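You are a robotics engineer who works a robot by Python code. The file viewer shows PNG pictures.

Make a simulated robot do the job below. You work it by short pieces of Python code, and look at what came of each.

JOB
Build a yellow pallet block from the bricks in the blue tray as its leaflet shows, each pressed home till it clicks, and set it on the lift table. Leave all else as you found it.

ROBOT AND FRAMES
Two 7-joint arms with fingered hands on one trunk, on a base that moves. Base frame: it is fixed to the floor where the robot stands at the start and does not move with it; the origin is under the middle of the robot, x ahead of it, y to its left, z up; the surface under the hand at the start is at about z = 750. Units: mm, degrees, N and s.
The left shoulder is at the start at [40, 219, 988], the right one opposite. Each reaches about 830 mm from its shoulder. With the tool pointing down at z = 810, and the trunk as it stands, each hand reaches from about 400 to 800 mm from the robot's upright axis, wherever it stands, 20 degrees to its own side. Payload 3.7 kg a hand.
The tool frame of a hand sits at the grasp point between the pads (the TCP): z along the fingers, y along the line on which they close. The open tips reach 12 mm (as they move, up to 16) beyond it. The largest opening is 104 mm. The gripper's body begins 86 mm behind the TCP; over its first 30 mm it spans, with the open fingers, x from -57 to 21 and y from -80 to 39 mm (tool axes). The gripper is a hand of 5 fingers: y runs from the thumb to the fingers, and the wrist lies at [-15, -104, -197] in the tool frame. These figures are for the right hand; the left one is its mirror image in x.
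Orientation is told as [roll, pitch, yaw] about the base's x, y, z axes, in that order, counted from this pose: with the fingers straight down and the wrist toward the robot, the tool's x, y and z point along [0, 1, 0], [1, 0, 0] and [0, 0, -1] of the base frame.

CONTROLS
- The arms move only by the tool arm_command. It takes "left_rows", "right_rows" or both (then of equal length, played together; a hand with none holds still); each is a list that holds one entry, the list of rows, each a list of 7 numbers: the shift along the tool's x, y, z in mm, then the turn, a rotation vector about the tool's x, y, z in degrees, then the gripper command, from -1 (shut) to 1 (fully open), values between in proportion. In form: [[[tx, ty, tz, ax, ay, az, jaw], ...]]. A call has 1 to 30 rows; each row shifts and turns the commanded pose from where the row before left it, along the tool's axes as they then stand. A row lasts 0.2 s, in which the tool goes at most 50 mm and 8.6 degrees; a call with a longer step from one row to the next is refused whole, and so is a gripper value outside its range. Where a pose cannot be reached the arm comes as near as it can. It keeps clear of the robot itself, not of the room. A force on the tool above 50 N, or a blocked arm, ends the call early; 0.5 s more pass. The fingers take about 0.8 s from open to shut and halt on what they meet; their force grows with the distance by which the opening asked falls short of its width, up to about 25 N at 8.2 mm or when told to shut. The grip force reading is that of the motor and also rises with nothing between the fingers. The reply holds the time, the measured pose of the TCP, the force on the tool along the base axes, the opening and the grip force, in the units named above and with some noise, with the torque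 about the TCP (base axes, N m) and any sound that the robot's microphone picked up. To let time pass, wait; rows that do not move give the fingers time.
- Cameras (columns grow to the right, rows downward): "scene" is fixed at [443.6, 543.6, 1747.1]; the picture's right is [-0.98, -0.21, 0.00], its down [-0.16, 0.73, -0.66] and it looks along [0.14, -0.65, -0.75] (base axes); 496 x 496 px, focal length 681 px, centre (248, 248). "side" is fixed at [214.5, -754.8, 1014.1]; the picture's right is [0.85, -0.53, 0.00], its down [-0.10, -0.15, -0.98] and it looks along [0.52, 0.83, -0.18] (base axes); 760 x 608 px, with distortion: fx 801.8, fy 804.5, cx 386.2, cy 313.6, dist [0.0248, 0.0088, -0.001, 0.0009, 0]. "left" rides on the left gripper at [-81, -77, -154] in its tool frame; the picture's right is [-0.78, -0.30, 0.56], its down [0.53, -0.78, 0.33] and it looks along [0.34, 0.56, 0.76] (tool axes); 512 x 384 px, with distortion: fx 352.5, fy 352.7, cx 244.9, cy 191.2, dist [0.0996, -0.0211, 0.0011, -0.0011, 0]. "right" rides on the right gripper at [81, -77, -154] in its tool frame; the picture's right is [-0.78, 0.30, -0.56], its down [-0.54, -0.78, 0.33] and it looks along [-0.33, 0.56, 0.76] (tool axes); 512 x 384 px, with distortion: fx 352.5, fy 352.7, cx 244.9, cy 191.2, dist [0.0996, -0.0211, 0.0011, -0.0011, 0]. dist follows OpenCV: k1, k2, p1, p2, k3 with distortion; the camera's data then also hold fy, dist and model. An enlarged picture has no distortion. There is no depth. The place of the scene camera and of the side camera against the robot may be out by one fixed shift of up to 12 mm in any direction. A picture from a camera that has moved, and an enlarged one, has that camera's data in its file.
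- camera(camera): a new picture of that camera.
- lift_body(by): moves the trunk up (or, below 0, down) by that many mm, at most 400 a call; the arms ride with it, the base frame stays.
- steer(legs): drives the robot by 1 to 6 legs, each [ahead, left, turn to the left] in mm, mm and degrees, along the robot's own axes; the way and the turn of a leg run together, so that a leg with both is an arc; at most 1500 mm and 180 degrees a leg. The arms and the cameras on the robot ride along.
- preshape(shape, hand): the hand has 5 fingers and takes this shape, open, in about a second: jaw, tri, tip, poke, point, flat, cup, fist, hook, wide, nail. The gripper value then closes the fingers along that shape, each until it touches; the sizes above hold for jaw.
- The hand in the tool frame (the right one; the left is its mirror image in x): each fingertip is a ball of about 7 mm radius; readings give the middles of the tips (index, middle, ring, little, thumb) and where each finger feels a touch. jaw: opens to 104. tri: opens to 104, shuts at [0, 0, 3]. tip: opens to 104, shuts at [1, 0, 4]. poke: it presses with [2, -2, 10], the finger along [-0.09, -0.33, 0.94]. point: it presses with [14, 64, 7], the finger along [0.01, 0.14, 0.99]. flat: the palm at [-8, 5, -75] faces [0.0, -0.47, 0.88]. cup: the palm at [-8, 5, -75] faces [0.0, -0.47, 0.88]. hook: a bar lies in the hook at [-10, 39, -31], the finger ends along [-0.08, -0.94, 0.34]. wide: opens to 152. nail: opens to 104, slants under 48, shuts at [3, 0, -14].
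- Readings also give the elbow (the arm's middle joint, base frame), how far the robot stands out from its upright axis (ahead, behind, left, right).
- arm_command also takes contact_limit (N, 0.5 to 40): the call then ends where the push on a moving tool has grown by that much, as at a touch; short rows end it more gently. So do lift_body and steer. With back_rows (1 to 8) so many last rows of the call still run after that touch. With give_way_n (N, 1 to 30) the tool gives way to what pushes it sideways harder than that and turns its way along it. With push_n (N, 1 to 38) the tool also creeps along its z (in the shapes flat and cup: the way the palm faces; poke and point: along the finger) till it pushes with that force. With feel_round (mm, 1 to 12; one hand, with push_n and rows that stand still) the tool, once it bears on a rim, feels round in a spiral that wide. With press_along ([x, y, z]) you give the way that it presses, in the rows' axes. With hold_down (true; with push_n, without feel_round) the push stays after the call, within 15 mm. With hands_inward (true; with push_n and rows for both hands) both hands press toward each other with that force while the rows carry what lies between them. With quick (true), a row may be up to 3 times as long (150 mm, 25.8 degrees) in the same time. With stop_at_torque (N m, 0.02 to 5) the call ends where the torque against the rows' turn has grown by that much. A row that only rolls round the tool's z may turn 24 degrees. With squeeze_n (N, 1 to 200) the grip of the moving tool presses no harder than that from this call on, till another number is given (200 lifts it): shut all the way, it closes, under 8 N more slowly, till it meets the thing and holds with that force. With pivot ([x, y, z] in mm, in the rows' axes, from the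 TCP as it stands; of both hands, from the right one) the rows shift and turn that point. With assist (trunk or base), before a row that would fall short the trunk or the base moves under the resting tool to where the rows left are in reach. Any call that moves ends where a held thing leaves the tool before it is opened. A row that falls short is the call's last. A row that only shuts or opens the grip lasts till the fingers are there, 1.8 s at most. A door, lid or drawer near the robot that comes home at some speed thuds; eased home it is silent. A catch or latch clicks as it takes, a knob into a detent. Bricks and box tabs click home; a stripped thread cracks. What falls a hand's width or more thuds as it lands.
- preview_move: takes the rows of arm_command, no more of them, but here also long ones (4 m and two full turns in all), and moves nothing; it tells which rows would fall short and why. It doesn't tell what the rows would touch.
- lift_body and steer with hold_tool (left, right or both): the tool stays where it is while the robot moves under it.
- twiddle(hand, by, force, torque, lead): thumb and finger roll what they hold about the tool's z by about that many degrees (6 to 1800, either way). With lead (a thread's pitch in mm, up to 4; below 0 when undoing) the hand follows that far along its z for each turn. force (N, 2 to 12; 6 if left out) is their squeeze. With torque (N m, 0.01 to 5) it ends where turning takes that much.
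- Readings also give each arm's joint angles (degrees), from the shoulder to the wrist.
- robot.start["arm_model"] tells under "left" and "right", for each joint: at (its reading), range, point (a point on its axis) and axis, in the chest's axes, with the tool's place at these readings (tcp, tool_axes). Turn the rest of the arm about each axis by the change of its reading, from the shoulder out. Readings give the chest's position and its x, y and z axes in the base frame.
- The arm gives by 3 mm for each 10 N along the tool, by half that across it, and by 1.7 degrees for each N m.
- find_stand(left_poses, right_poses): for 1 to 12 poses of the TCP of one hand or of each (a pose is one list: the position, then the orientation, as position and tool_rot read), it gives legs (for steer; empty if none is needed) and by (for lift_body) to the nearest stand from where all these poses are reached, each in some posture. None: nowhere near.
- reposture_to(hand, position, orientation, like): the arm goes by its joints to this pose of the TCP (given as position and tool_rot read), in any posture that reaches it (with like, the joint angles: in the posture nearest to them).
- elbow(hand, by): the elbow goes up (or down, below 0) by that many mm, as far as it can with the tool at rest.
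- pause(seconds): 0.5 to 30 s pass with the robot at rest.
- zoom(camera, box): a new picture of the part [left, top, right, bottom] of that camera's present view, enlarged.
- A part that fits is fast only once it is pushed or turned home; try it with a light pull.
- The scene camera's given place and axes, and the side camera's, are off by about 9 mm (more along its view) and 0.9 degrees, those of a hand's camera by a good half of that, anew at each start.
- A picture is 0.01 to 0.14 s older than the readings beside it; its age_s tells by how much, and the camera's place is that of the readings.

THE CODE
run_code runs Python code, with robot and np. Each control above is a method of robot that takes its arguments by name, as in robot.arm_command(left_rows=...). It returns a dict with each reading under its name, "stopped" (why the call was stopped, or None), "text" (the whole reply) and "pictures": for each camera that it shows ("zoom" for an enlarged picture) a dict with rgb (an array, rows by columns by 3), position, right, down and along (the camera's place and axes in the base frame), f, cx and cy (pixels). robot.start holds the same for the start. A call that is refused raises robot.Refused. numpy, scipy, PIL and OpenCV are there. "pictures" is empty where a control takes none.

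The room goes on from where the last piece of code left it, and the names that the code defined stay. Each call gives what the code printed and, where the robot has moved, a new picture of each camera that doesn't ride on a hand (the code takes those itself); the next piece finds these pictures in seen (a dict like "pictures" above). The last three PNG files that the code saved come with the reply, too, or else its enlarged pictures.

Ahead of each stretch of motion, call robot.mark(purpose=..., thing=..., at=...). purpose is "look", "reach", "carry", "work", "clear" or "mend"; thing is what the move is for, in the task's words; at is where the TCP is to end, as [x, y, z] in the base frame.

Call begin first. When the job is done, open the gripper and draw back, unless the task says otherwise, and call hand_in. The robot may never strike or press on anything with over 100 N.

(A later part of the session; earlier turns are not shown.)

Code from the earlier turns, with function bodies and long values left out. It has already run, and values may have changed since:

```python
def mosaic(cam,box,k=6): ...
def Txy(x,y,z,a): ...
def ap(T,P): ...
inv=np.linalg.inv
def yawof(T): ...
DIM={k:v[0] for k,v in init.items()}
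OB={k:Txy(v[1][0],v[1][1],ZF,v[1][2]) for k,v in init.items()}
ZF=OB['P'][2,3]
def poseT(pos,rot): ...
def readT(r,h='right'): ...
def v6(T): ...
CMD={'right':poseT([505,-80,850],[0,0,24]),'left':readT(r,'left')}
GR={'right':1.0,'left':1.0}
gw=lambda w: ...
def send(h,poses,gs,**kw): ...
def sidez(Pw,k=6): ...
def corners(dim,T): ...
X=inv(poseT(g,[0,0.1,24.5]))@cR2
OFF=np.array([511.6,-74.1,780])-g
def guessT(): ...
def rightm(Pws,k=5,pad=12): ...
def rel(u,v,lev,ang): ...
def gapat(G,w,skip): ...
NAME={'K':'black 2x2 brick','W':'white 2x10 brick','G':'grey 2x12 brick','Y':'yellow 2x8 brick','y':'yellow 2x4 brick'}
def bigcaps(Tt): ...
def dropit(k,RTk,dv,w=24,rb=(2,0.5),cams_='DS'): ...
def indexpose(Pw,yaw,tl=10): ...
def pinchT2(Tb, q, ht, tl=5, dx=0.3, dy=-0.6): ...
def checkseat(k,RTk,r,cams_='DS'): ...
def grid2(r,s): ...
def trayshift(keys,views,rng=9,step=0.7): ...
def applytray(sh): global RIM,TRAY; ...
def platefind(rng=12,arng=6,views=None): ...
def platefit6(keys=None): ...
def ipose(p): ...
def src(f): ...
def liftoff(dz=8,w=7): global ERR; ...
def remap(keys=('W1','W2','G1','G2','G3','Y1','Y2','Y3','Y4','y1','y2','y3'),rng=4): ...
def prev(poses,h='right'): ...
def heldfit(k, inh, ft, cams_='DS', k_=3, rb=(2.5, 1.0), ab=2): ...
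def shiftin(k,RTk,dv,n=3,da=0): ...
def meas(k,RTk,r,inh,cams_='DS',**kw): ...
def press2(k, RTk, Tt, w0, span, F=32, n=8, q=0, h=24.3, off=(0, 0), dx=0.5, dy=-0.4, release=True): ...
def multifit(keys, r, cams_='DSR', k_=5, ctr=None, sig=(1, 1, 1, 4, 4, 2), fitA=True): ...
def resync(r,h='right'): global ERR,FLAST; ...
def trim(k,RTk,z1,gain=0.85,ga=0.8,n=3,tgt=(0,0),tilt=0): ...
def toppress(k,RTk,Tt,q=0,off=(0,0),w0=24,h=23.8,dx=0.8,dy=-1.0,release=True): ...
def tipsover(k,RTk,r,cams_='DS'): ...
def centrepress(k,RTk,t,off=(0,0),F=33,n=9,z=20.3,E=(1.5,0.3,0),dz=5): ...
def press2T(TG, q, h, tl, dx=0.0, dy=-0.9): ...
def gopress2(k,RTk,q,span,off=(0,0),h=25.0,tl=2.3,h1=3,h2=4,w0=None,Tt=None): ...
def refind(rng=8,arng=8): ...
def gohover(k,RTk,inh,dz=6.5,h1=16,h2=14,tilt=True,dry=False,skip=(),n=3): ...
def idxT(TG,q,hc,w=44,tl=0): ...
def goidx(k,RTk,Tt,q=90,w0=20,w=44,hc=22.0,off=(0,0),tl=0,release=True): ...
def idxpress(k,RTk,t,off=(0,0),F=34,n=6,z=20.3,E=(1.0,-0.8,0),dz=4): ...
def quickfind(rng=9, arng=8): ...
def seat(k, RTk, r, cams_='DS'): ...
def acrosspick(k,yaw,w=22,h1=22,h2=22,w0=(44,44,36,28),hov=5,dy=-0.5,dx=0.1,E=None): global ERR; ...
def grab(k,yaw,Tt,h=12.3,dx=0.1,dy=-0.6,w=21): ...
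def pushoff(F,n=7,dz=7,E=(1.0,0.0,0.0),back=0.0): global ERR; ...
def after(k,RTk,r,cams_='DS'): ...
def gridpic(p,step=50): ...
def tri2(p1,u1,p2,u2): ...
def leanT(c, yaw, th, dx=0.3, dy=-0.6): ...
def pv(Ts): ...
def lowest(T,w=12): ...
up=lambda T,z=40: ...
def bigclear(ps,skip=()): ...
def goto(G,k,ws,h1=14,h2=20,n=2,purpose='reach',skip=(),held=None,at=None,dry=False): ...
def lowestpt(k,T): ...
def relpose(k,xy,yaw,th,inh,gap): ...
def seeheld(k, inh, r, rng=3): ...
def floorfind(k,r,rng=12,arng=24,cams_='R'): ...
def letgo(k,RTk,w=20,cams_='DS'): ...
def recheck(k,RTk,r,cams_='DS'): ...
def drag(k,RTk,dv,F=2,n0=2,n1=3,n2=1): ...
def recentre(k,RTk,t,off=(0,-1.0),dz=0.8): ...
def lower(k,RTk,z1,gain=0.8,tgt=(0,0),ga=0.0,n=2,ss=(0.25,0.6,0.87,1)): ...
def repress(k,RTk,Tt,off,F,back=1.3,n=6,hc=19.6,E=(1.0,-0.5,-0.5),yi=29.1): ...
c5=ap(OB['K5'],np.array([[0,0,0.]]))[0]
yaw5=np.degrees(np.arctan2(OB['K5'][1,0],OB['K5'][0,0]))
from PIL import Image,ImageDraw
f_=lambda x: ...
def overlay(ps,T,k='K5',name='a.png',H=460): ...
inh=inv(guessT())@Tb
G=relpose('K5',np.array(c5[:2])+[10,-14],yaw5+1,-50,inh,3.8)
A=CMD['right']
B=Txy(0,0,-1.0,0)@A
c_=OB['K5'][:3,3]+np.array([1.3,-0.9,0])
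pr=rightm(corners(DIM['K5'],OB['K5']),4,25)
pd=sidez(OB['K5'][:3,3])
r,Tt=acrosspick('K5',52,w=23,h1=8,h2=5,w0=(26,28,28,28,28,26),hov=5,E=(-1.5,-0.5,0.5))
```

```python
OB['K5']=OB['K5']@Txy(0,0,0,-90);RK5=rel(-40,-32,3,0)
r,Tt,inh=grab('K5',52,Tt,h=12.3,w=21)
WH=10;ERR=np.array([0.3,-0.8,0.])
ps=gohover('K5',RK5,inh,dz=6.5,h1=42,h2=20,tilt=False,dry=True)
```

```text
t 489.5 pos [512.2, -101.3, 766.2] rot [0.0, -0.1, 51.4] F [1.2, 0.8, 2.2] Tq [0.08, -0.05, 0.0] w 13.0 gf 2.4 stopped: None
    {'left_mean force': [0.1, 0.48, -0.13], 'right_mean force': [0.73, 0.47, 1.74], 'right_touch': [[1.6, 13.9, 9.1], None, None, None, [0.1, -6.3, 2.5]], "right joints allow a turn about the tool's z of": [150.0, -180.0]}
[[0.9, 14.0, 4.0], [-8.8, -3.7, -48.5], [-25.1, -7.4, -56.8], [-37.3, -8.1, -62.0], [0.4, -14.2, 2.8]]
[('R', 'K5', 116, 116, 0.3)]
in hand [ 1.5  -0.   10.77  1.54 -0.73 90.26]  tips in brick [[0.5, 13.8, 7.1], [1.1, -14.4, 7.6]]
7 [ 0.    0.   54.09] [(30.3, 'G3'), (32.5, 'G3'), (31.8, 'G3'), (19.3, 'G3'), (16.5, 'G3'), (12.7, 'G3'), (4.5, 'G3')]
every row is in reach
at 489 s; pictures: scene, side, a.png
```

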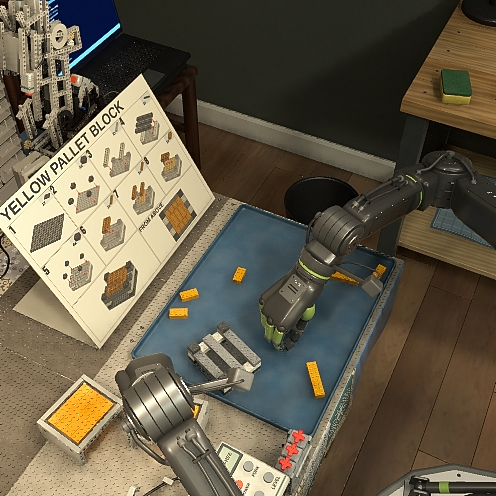

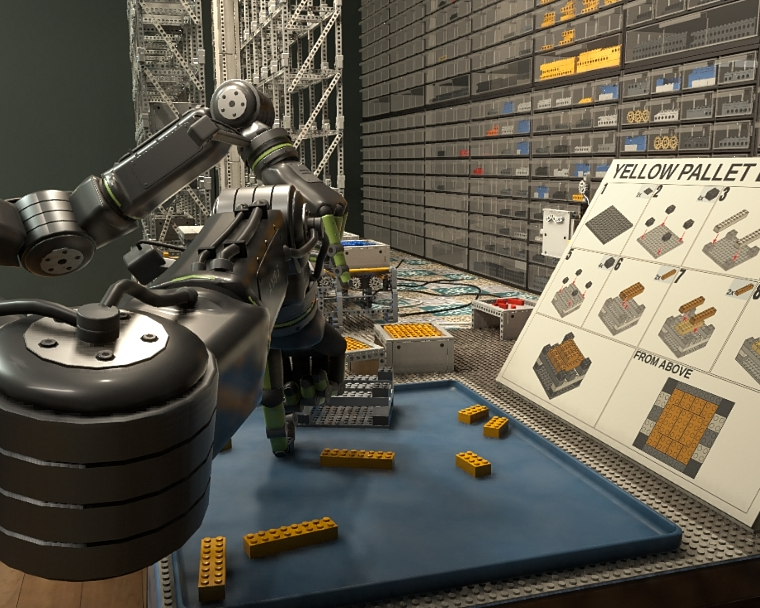

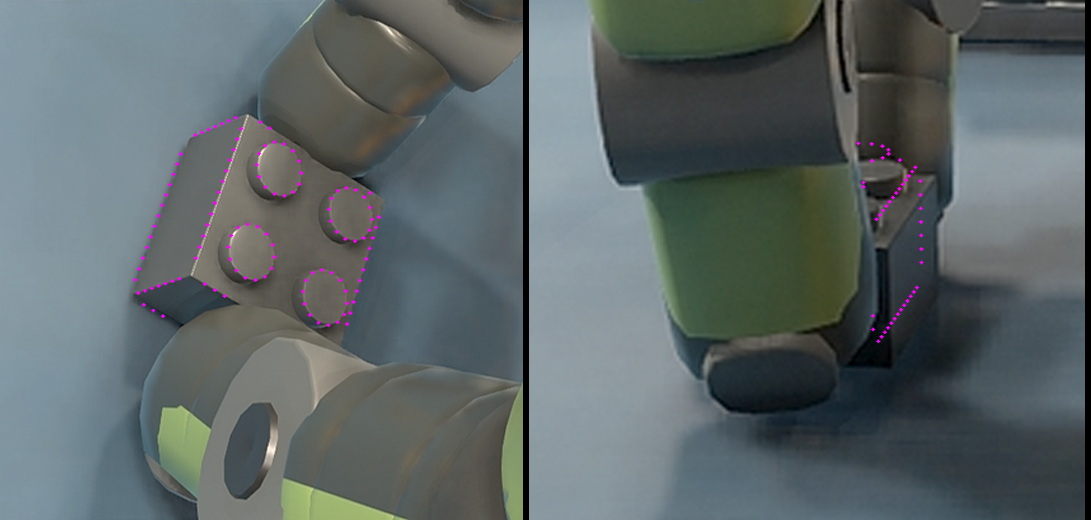

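```python
def tofloor(k,z=0.1):
    Tb=OB[k].copy();cen=ap(Tb,np.array([[0,0,4.8]]))[0];cam=(guessT()@X)[:3,3];dr=(cam-cen)/np.linalg.norm(cam-cen)
    s_=(ZF+z-Tb[2,3])/dr[2];Tb[:3,3]+=s_*dr;OB[k]=Tb;return inv(guessT())@Tb
ERRs=ERR.copy();ERR=readT(r)[:3,3]-CMD['right'][:3,3];print(ERR)
OB['K5']=guessT()@inh;print(v6(OB['K5'])[2]-ZF);inh=tofloor('K5');print(ap(inv(inh),np.array(r['right_fingertips'])[[0,4]]).round(1))
ERR=ERRs
r=gohover('K5',RK5,inh,dz=6.5,h1=42,h2=20,tilt=False)
Tt,inh=meas('K5',RK5,r,inh,rb=(2.5,1),ab=5,co=4.5,sig=(2,2,2,8,8,6))
```

```text
[-3.32 -2.48  1.38]
2.037138623642363
[[ -0.6  12.8   9. ]
 [  0.1 -15.4   9.5]]
7 [ 0.    0.   54.09] [(30.3, 'G3'), (32.6, 'G3'), (32.0, 'G3'), (20.3, 'G3'), (17.3, 'G3'), (12.7, 'G3'), (4.5, 'G3')]
every row is in reach
t 491.6 pos [559.9, -42.9, 806.6] rot [-0.1, 0.0, 53.7] F [-0.2, -0.6, 0.6] Tq [0.0, 0.01, 0.0] w 12.9 gf 3.3 stopped: None
    {'left_mean force': [0.15, -0.27, 0.73], 'right_mean force': [0.11, -0.1, 0.05], 'right_touch': [[0.8, 7.9, 4.4], None, None, None, [1.6, -8.1, 2.6]], "right joints allow a turn about the tool's z of": [190.0, -160.0]}
[[0.9, 13.5, 3.8], [-8.7, -2.8, -53.3], [-25.0, -5.7, -61.1], [-36.3, -7.0, -65.9], [0.4, -14.2, 2.8]]
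plate moved [-0.05  0.03  0.02]
 tool [560.21 -43.04 805.37] [-0.04 -0.07 53.71]  minus cmd [-1.78 -1.87  0.8 ] [-0.04 -0.07 -0.38]
[('R', 'K5', 104, 107, 0.25), ('D', 'K5', 45, 49, 0.37), ('S', 'K5', 99, 105, 0.3)]
in hand [ 0.74  0.4  12.75 -0.94  0.93 88.52]  tips in brick [[0.2, 13.3, 8.7], [-0.0, -14.4, 10.3]]
OFFSET [-1.27 -2.62  7.18  1.29 -0.08  1.34]
at 492 s; pictures: scene, side, a.png
```

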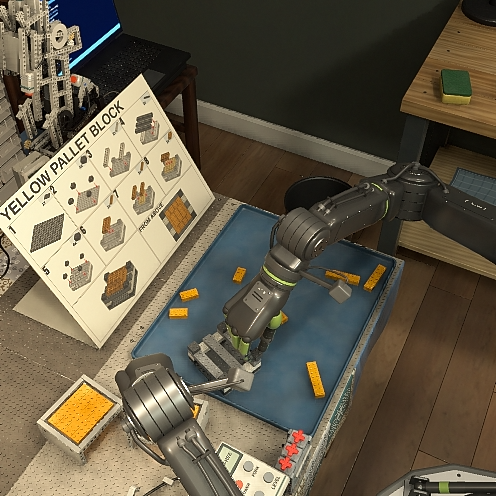

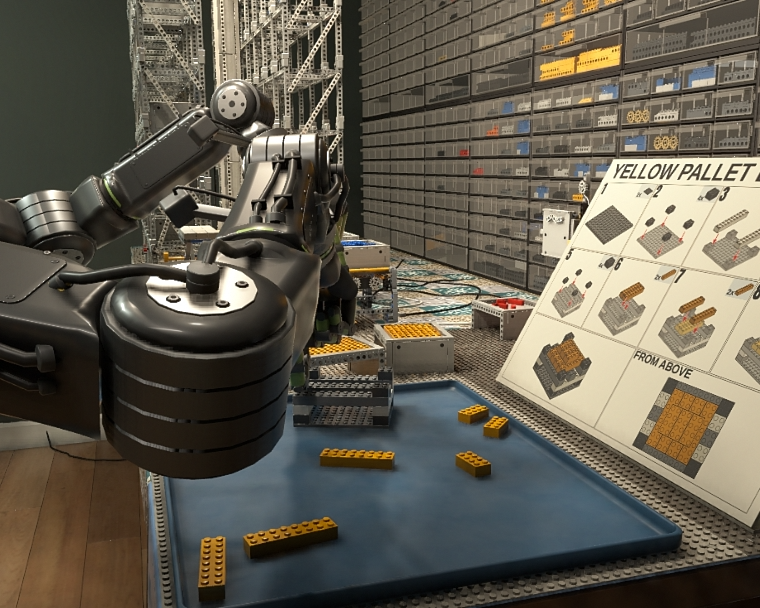

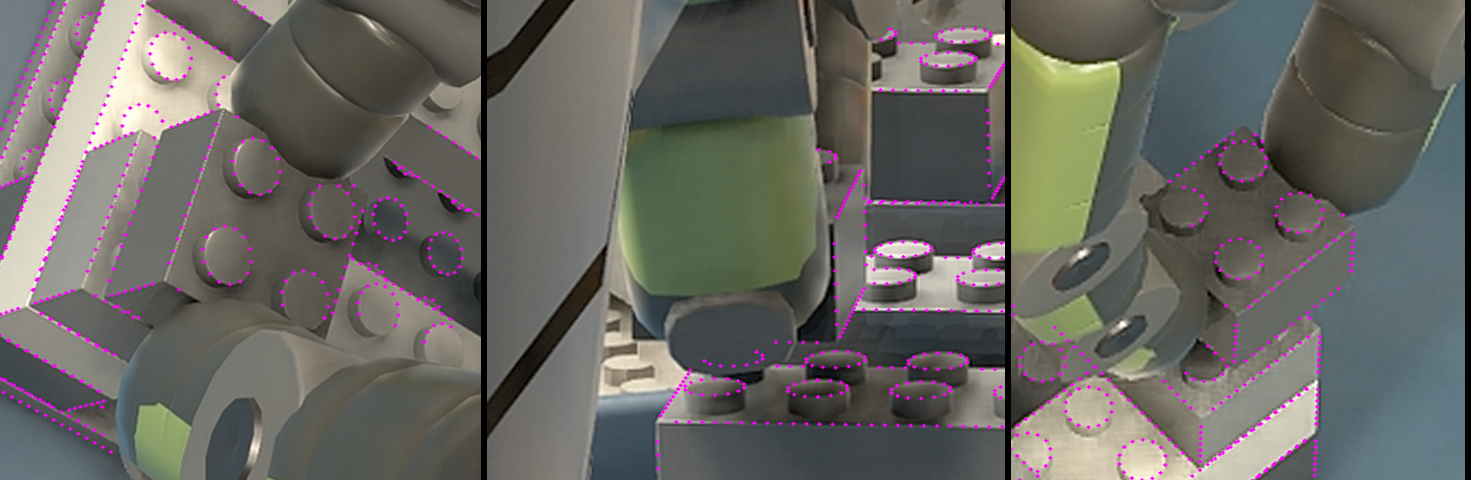

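```python
r=lower('K5',RK5,2.4,gain=0.75,ga=0.7)
Tt,inh=meas('K5',RK5,r,inh,rb=(1.5,1),ab=3,co=3.5,sig=(2,2,2,6,6,5))
```

```text
t 492.9 pos [562.0, -40.0, 801.2] rot [-0.1, 0.0, 53.2] F [0.3, 0.0, -1.0] Tq [-0.01, -0.02, 0.0] w 12.9 gf 2.9 stopped: None
    {'left_mean force': [0.08, -0.41, -0.41], 'right_mean force': [0.26, -0.11, 0.0], 'right_touch': [[0.2, 8.5, 3.9], None, None, None, [0.2, -8.8, 2.5]], "right joints allow a turn about the tool's z of": [190.0, -160.0]}
plate moved [ 0.03 -0.01 -0.01]
 tool [562.88 -40.84 800.62] [-0.05 -0.09 53.16]  minus cmd [-1.02 -0.69  0.83] [-0.05 -0.09  0.01]
[('R', 'K5', 102, 107, 0.18), ('D', 'K5', 43, 50, 0.45), ('S', 'K5', 95, 106, 0.35)]
in hand [ 0.75  0.39 12.74 -0.92  0.96 88.51]  tips in brick [[0.2, 13.3, 8.7], [-0.0, -14.4, 10.2]]
OFFSET [-0.43  0.74  2.5   1.29 -0.06  0.82]
at 493 s; pictures: scene, side, a.png
```

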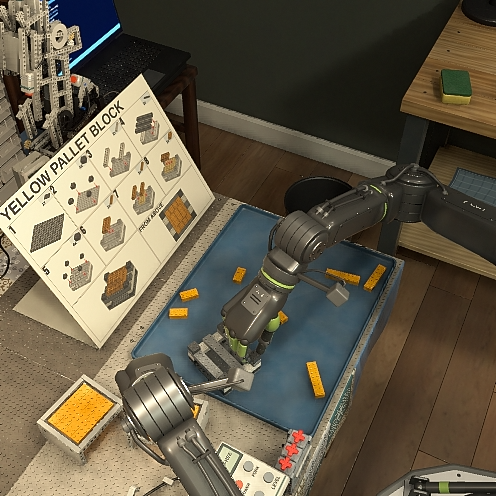

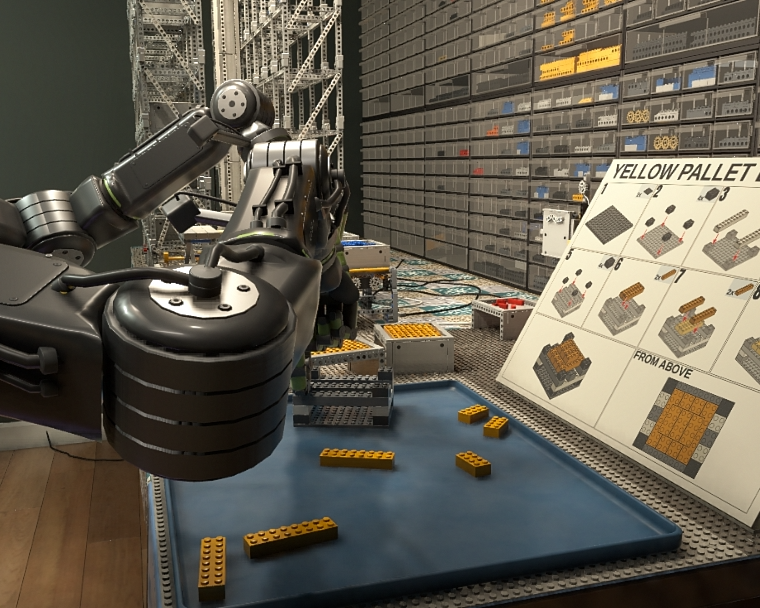

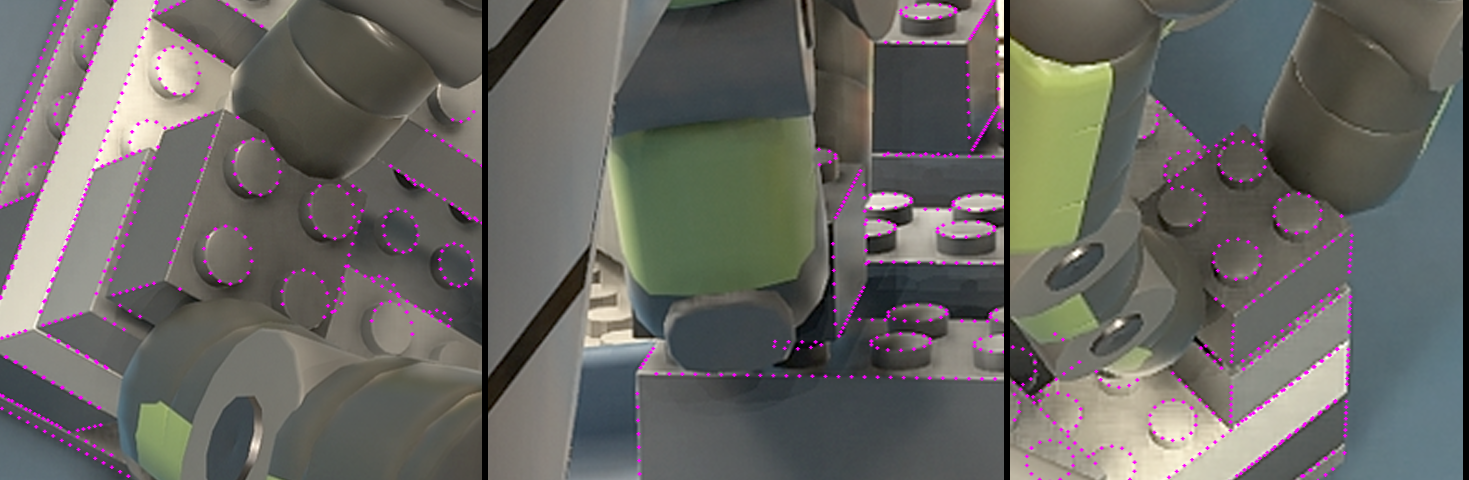

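```python
r=trim('K5',RK5,1.5,gain=0.85,ga=0.0)
Tt,inh=meas('K5',RK5,r,inh,rb=(1.5,1),ab=3,co=3,sig=(2,2,2,6,6,5))
```

```text
t 494.2 pos [561.5, -41.1, 800.8] rot [-0.1, 0.0, 53.2] F [-0.4, 0.6, 0.8] Tq [-0.01, 0.02, -0.02] w 11.5 gf 3.1 stopped: None
    {'left_mean force': [0.16, -0.19, 0.03], 'right_mean force': [-0.25, -0.18, 1.19], 'right_touch': [[0.9, 8.1, 3.8], None, None, None, [1.4, -8.7, 2.9]], "right joints allow a turn about the tool's z of": [170.0, -160.0]}
plate moved [-0.04  0.01  0.01]
 tool [561.98 -42.92 799.95] [-0.05 -0.07 53.15]  minus cmd [-1.85 -2.05  1.16] [-0.05 -0.07 -0.  ]
[('R', 'K5', 97, 107, 0.25), ('D', 'K5', 41, 42, 0.35), ('S', 'K5', 92, 101, 0.42)]
in hand [ 0.86  0.7  12.93  0.2  -0.34 92.72]  tips in brick [[0.5, 12.0, 9.1], [0.9, -15.5, 9.5]]
OFFSET [-0.01 -1.18  1.59 -0.26 -0.16 -3.41]
at 494 s; pictures: scene, side, a.png
```

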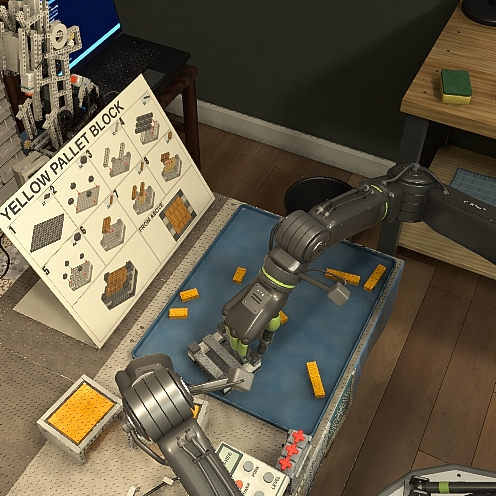

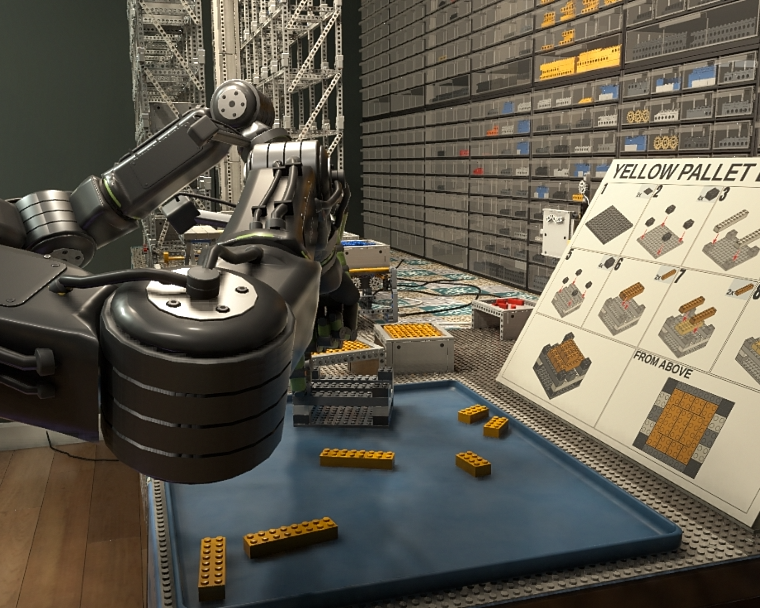

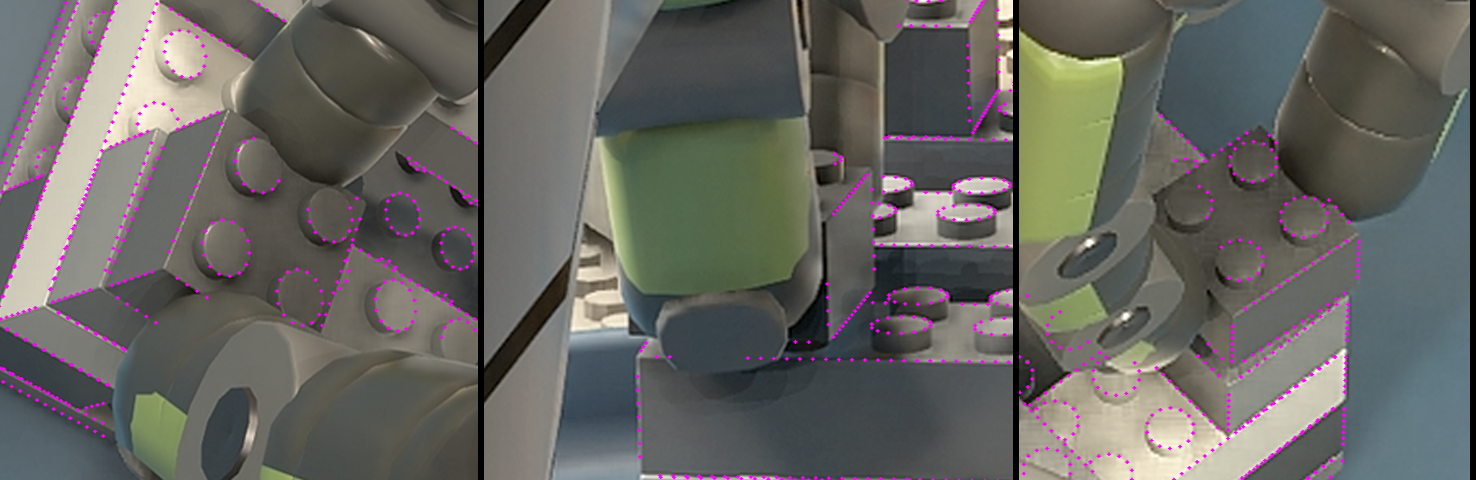

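```python
r=shiftin('K5',RK5,(0,0.7,0.3),da=2.5)
Tt,inh=meas('K5',RK5,r,inh,rb=(1.5,1),ab=4,co=3,sig=(2,2,2,6,6,5))
```

```text
t 494.8 pos [562.3, -42.3, 799.1] rot [0.0, -0.1, 55.4] F [-0.3, 0.4, -0.9] Tq [0.04, 0.01, -0.01] w 11.6 gf 3.3 stopped: None
    {'left_mean force': [0.08, 0.25, 0.18], 'right_mean force': [-0.32, 0.01, 0.51], 'right_touch': [[1.0, 7.7, 3.6], None, None, None, [1.1, -7.8, 3.1]], "right joints allow a turn about the tool's z of": [190.0, -160.0]}
plate moved [ 0.04 -0.09  0.09]
 tool [563.05 -42.3  799.55] [-0.   -0.05 55.44]  minus cmd [-1.2  -1.98  0.46] [-0.   -0.05 -0.21]
[('R', 'K5', 100, 107, 0.31), ('D', 'K5', 38, 42, 0.4), ('S', 'K5', 92, 100, 0.33)]
in hand [ 1.17  0.66 12.72  2.15  2.02 91.54]  tips in brick [[0.6, 12.1, 8.9], [0.5, -15.5, 9.4]]
OFFSET [ 0.04  0.02  1.41 -0.05  2.62 -0.04]
at 495 s; pictures: scene, side, a.png
```

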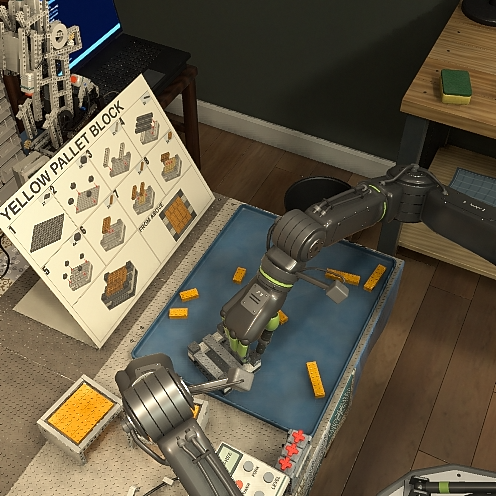

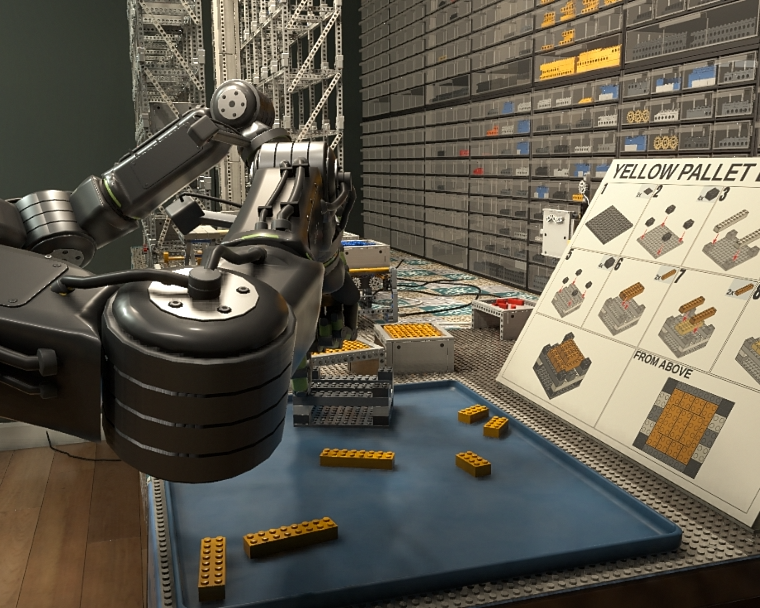

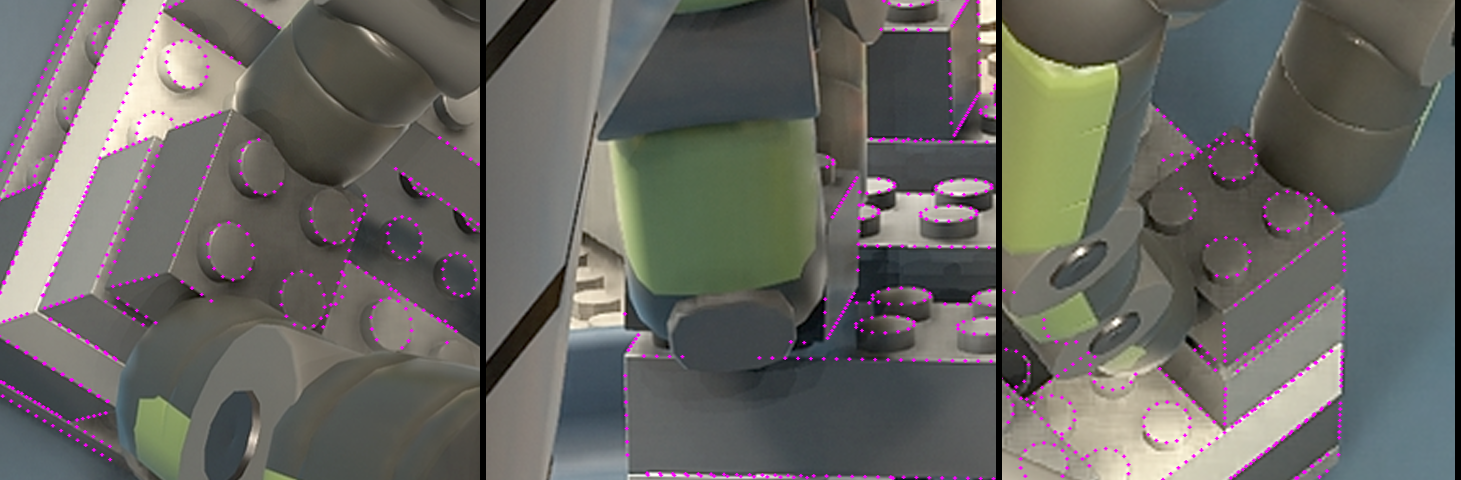

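```python
r=goidx('K5',RK5,Tt,w0=19,off=(2.3,-1.0),hc=22)
Tt,t=recheck('K5',RK5,r)
```

```text
t 495.9 pos [562.4, -42.5, 799.0] rot [-0.1, -0.1, 55.4] F [-0.5, 0.1, 0.1] Tq [-0.01, 0.03, 0.01] w 19.1 gf 0.0 stopped: None
    {'left_mean force': [-0.01, -0.18, 0.1], 'right_mean force': [-0.21, 0.28, 0.29], "right joints allow a turn about the tool's z of": [190.0, -160.0]}
t 497.6 pos [545.7, -66.1, 811.4] rot [0.1, 0.0, 54.0] F [-0.3, -0.1, -0.7] Tq [0.01, -0.01, 0.01] w 42.3 gf 0.0 stopped: None
    {"right joints allow a turn about the tool's z of": [190.0, -160.0]}
[[-0.4, 29.7, 4.1], [-7.6, -3.0, -46.7], [-24.5, -7.0, -56.1], [-36.7, -8.3, -61.3], [-0.1, -30.4, 3.2]]
plate moved [ 0.04 -0.05  0.06]
 tool [545.96 -66.75 811.77] [-0.03 -0.09 54.06]  minus cmd [-1.75 -1.9   0.89] [-0.06 -0.16 -0.08]
[('R', 'K5', 111, 116, 0.24), ('D', 'K5', 79, 90, 0.47), ('S', 'K5', 104, 117, 0.29)]
in hand [ 1.61 30.36 24.87  2.07  2.25 89.92]  tips in brick [[1.0, -0.6, 20.8], [0.6, -60.7, 21.8]]
BRICK [0.07 0.03 1.52 0.23 2.69 0.14] TIPS [[2.1, -0.7, 22.3], [1.8, -60.8, 23.1]]
at 498 s; pictures: scene, side, a.png
```

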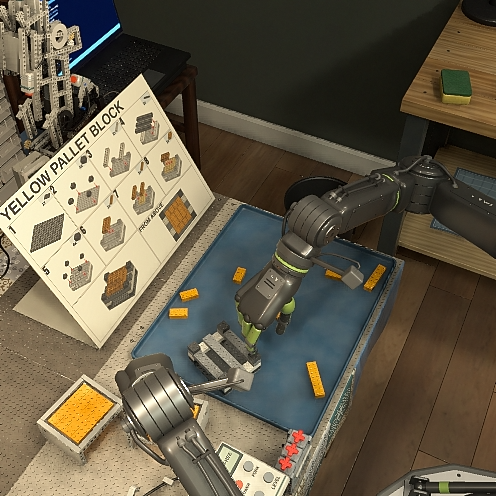

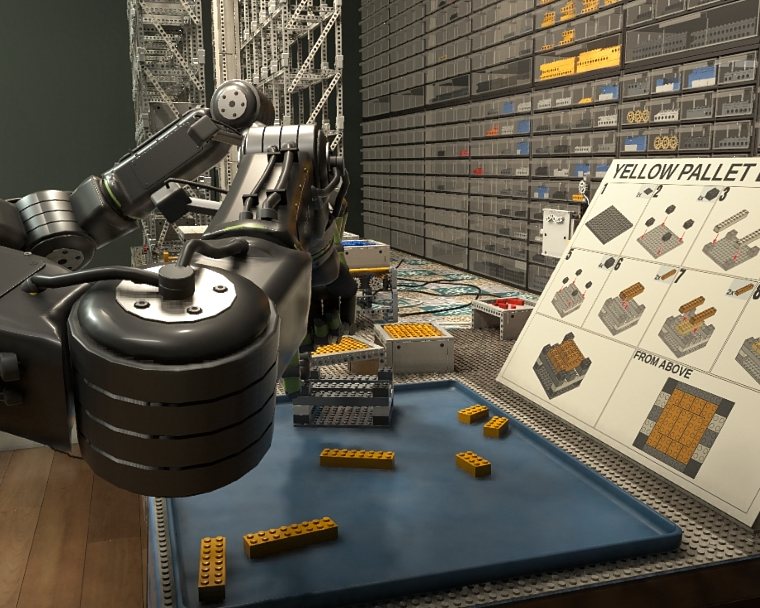

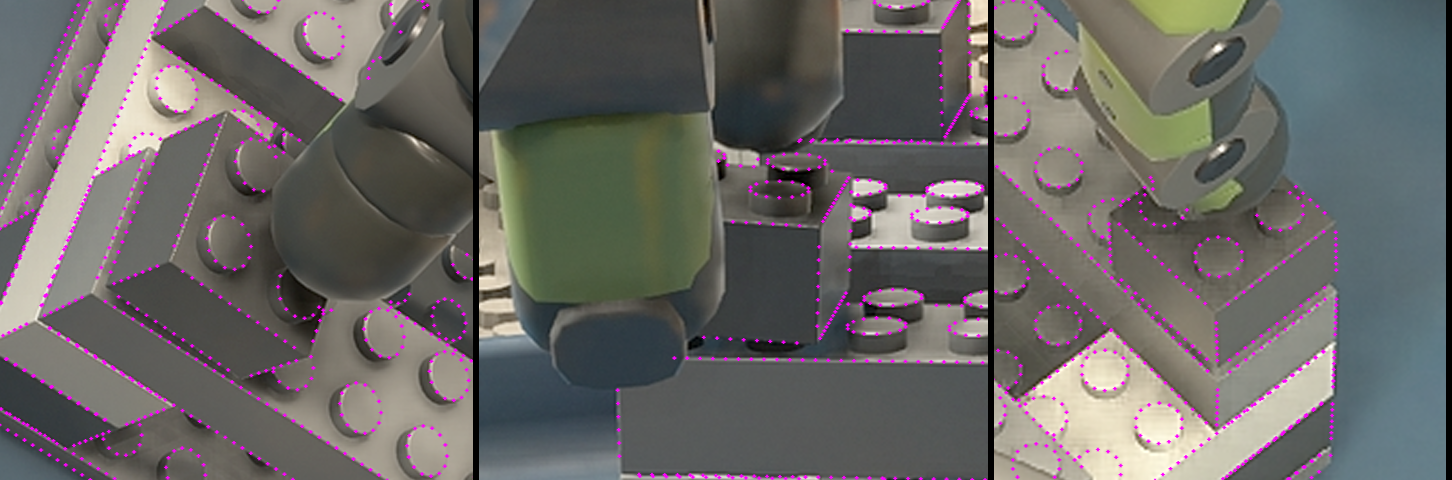

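```python
robot.mark(purpose='work',thing=NAME['K'],at=(CMD['right'][:3,3]-[0,0,4]).tolist())
r=pushoff(26,n=7,E=(1.0,-0.5,-0.5),dz=8,back=2.0)
Tt=after('K5',RK5,r)
```

```text
t 499.4 pos [545.5, -66.5, 805.3] rot [-0.5, -2.5, 54.2] F [-2.1, 0.2, 26.1] Tq [0.66, -0.4, 0.06] w 43.5 gf 0.0 stopped: None
    {'left_mean force': [0.0, 0.1, 0.03], 'right_mean force': [-2.4, 0.3, 24.12], 'right_touch': [[1.4, 30.3, 11.6], None, None, None, None], "right joints allow a turn about the tool's z of": [180.0, -170.0], 'heard': 'click'}
[[-0.1, 28.0, 3.9], [-7.6, -3.0, -46.7], [-24.5, -7.0, -56.1], [-36.7, -8.3, -61.3], [-0.1, -30.4, 3.2]]
t 500.4 pos [544.5, -68.2, 817.6] rot [0.1, -0.2, 54.1] F [0.7, 0.1, -0.1] Tq [0.01, -0.01, -0.01] w 44.9 gf 0.1 stopped: None
    {"right joints allow a turn about the tool's z of": [190.0, -160.0]}
[(2909, 0.0, [0.0, 0.0]), (2212, -1.3, [1.0, 0.0]), (2199, 1.4, [0.0, 0.0])]
[('R', 'A', 1577, 1882, 0.34), ('D', 'A', 2974, 3231, 0.33), ('S', 'A', 2806, 3645, 0.26)]
plate moved [ 0.16  0.16 -0.11]
 tool [544.59 -69.33 816.63] [-0.04 -0.16 54.06]  minus cmd [ 0.09 -1.13 -0.97] [-0.07 -0.23 -0.07]
[(156, (0, 0, 0)), (106, (0.7, 5, 0)), (94, (0.7, 0, -5.0)), (86, (0.7, -5, 0)), (82, (0.7, 0, 5.0)), (72, (1.45, 0, 0))]
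[('R', 'K5', 120, 124, 0.3), ('D', 'K5', 88, 96, 0.38), ('S', 'K5', 138, 144, 0.33)]
PLATE [614.06 -39.11 -36.08] SEAT [ 0.15  0.03  0.    0.19 -0.38  0.18]
K5 flush
at 500 s; pictures: scene, side, a.png
```

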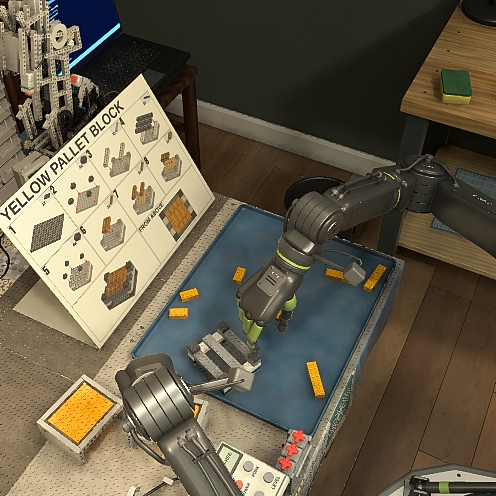

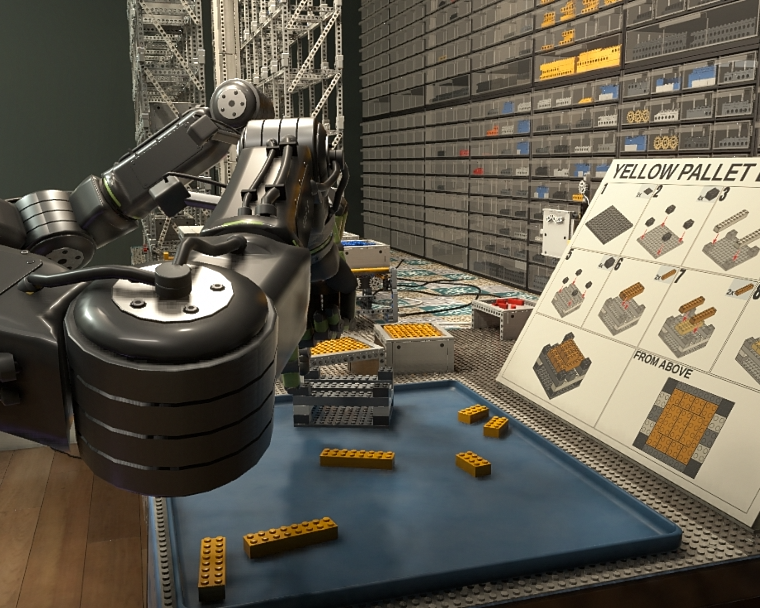

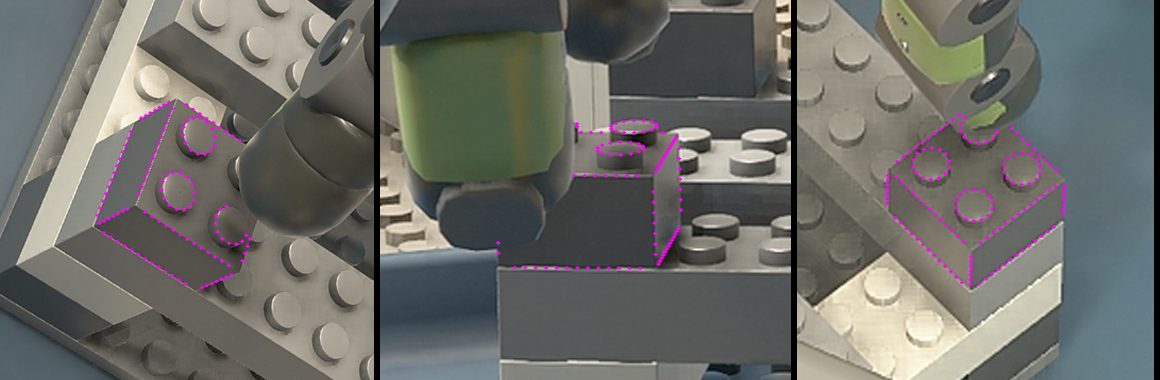

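```python
p=mosaic('side',[590,240,760,500],5);Image.fromarray(p['rgb'].astype(np.uint8)).save('a.png')
p=mosaic('scene',[70,140,215,320],6);Image.fromarray(p['rgb'].astype(np.uint8)).save('b.png')
```

```text
at 500 s; pictures: a.png, b.png
```

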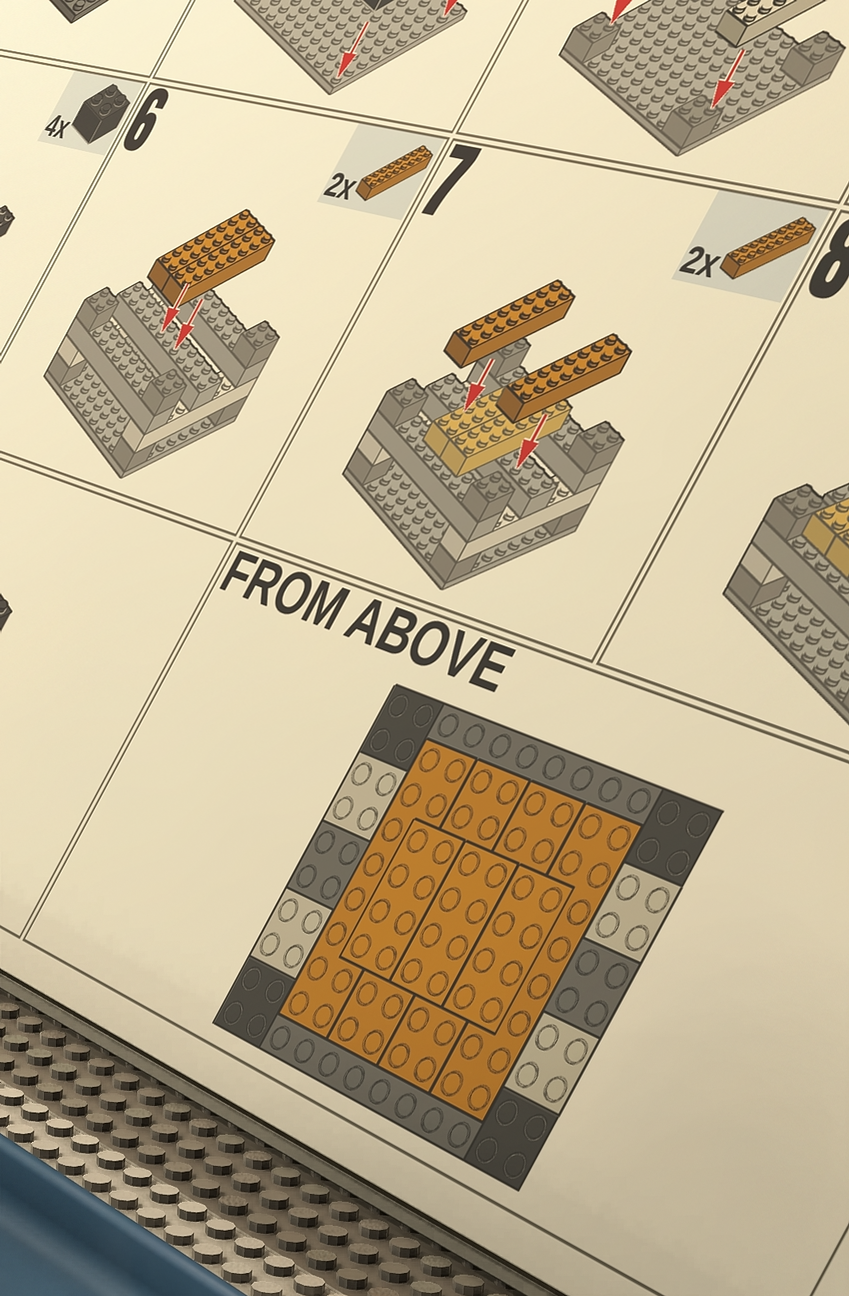

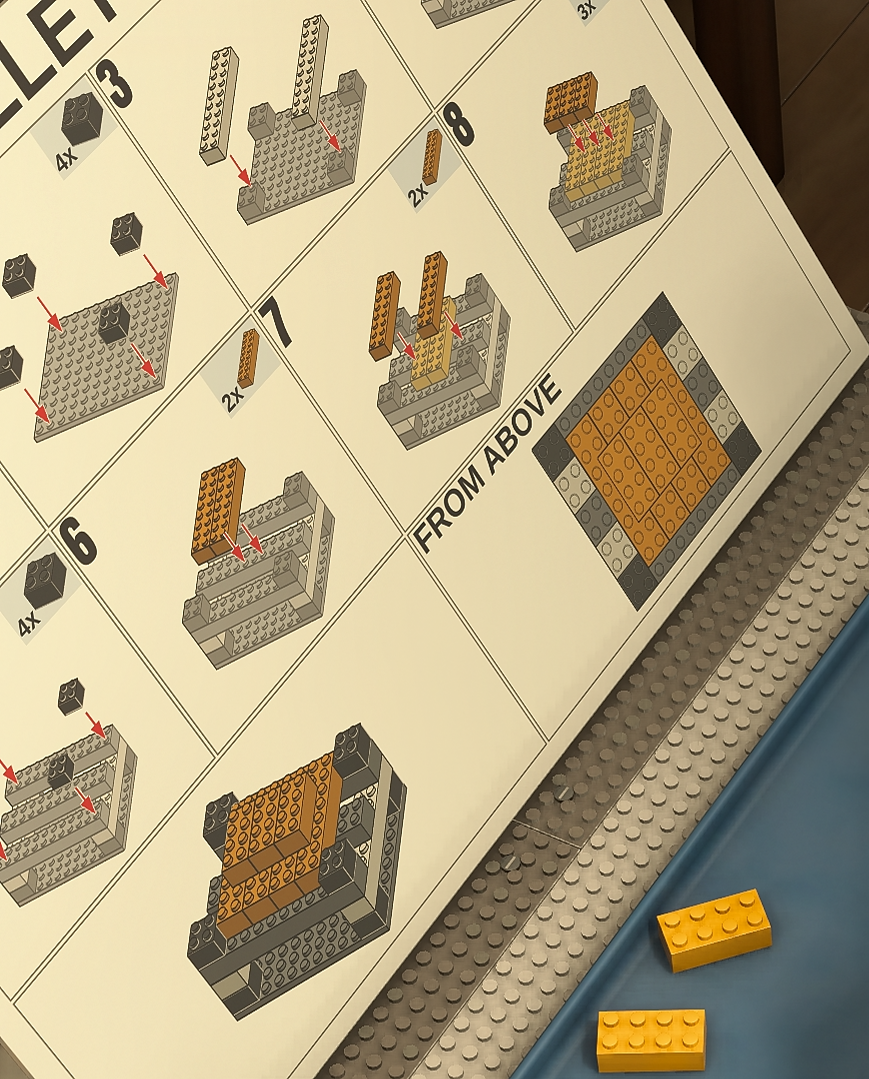

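```python
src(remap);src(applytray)
sh=remap(('Y1','Y2','Y3','Y4','y1','y2','y3'),rng=3);print(sh)
def endT(k,yaw,h=11.8,dx=0.1,dy=-1.3):
    T=OB[k];a=yawof(T);a+=180*np.round((yaw-a)/180)
    return poseT([*T[:2,3],ZF+h],[0,0,a])@Txy(-dx,-dy,0,0)
for k in ('Y1','Y2','Y3','Y4','y1','y2','y3'):
    L=DIM[k][0]*8
    for a in (yawof(OB[k]),yawof(OB[k])+180,yawof(OB[k])-180):
        if -90<a<150:
            G=endT(k,a);print(k,v6(OB[k])[[0,1,5]],round(a),gapat(G,L+14,[k]),pv([Txy(0,0,40,0)@G,G])[:100])
```

```text
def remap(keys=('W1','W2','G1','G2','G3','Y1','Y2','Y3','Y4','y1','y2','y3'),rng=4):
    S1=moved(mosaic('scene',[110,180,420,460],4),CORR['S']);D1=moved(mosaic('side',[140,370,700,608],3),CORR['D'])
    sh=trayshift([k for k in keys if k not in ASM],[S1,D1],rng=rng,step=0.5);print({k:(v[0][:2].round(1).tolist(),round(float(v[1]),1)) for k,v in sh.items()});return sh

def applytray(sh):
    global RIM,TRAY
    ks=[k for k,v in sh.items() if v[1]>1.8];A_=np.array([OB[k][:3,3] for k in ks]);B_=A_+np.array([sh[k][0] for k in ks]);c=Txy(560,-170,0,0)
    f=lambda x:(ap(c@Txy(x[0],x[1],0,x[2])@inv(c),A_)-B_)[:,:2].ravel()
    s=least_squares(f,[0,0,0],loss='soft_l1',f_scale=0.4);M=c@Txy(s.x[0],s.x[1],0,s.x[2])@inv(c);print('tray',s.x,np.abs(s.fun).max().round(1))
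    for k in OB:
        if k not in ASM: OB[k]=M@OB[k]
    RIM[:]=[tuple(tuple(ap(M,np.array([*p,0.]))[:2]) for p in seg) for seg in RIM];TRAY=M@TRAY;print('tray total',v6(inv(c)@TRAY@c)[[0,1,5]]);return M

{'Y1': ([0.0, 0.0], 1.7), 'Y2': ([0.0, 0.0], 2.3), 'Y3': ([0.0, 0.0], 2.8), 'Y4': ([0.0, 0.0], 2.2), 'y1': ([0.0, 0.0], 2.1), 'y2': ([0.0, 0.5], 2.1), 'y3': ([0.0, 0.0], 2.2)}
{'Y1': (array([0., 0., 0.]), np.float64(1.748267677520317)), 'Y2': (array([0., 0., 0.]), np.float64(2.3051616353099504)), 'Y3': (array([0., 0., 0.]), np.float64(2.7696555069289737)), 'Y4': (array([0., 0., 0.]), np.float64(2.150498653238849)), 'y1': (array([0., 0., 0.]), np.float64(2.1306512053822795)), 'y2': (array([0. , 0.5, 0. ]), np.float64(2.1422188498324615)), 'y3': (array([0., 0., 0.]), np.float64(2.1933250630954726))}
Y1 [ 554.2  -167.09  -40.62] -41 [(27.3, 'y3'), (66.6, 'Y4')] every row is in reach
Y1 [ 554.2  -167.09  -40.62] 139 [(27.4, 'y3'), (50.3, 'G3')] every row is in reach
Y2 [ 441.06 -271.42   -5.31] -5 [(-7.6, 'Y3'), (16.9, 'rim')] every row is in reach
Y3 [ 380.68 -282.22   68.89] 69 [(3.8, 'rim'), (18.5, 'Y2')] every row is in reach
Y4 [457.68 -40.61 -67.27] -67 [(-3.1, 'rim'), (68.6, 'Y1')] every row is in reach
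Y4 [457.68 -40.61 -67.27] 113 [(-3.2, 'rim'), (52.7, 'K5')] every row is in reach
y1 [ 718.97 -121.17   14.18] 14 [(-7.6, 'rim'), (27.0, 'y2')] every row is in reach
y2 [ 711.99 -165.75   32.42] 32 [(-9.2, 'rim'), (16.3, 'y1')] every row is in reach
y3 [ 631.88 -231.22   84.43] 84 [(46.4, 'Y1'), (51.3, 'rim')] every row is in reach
at 500 s; pictures: scene, side, 2671_zoom.png, 2672_zoom.png, 2673_zoom.png
```

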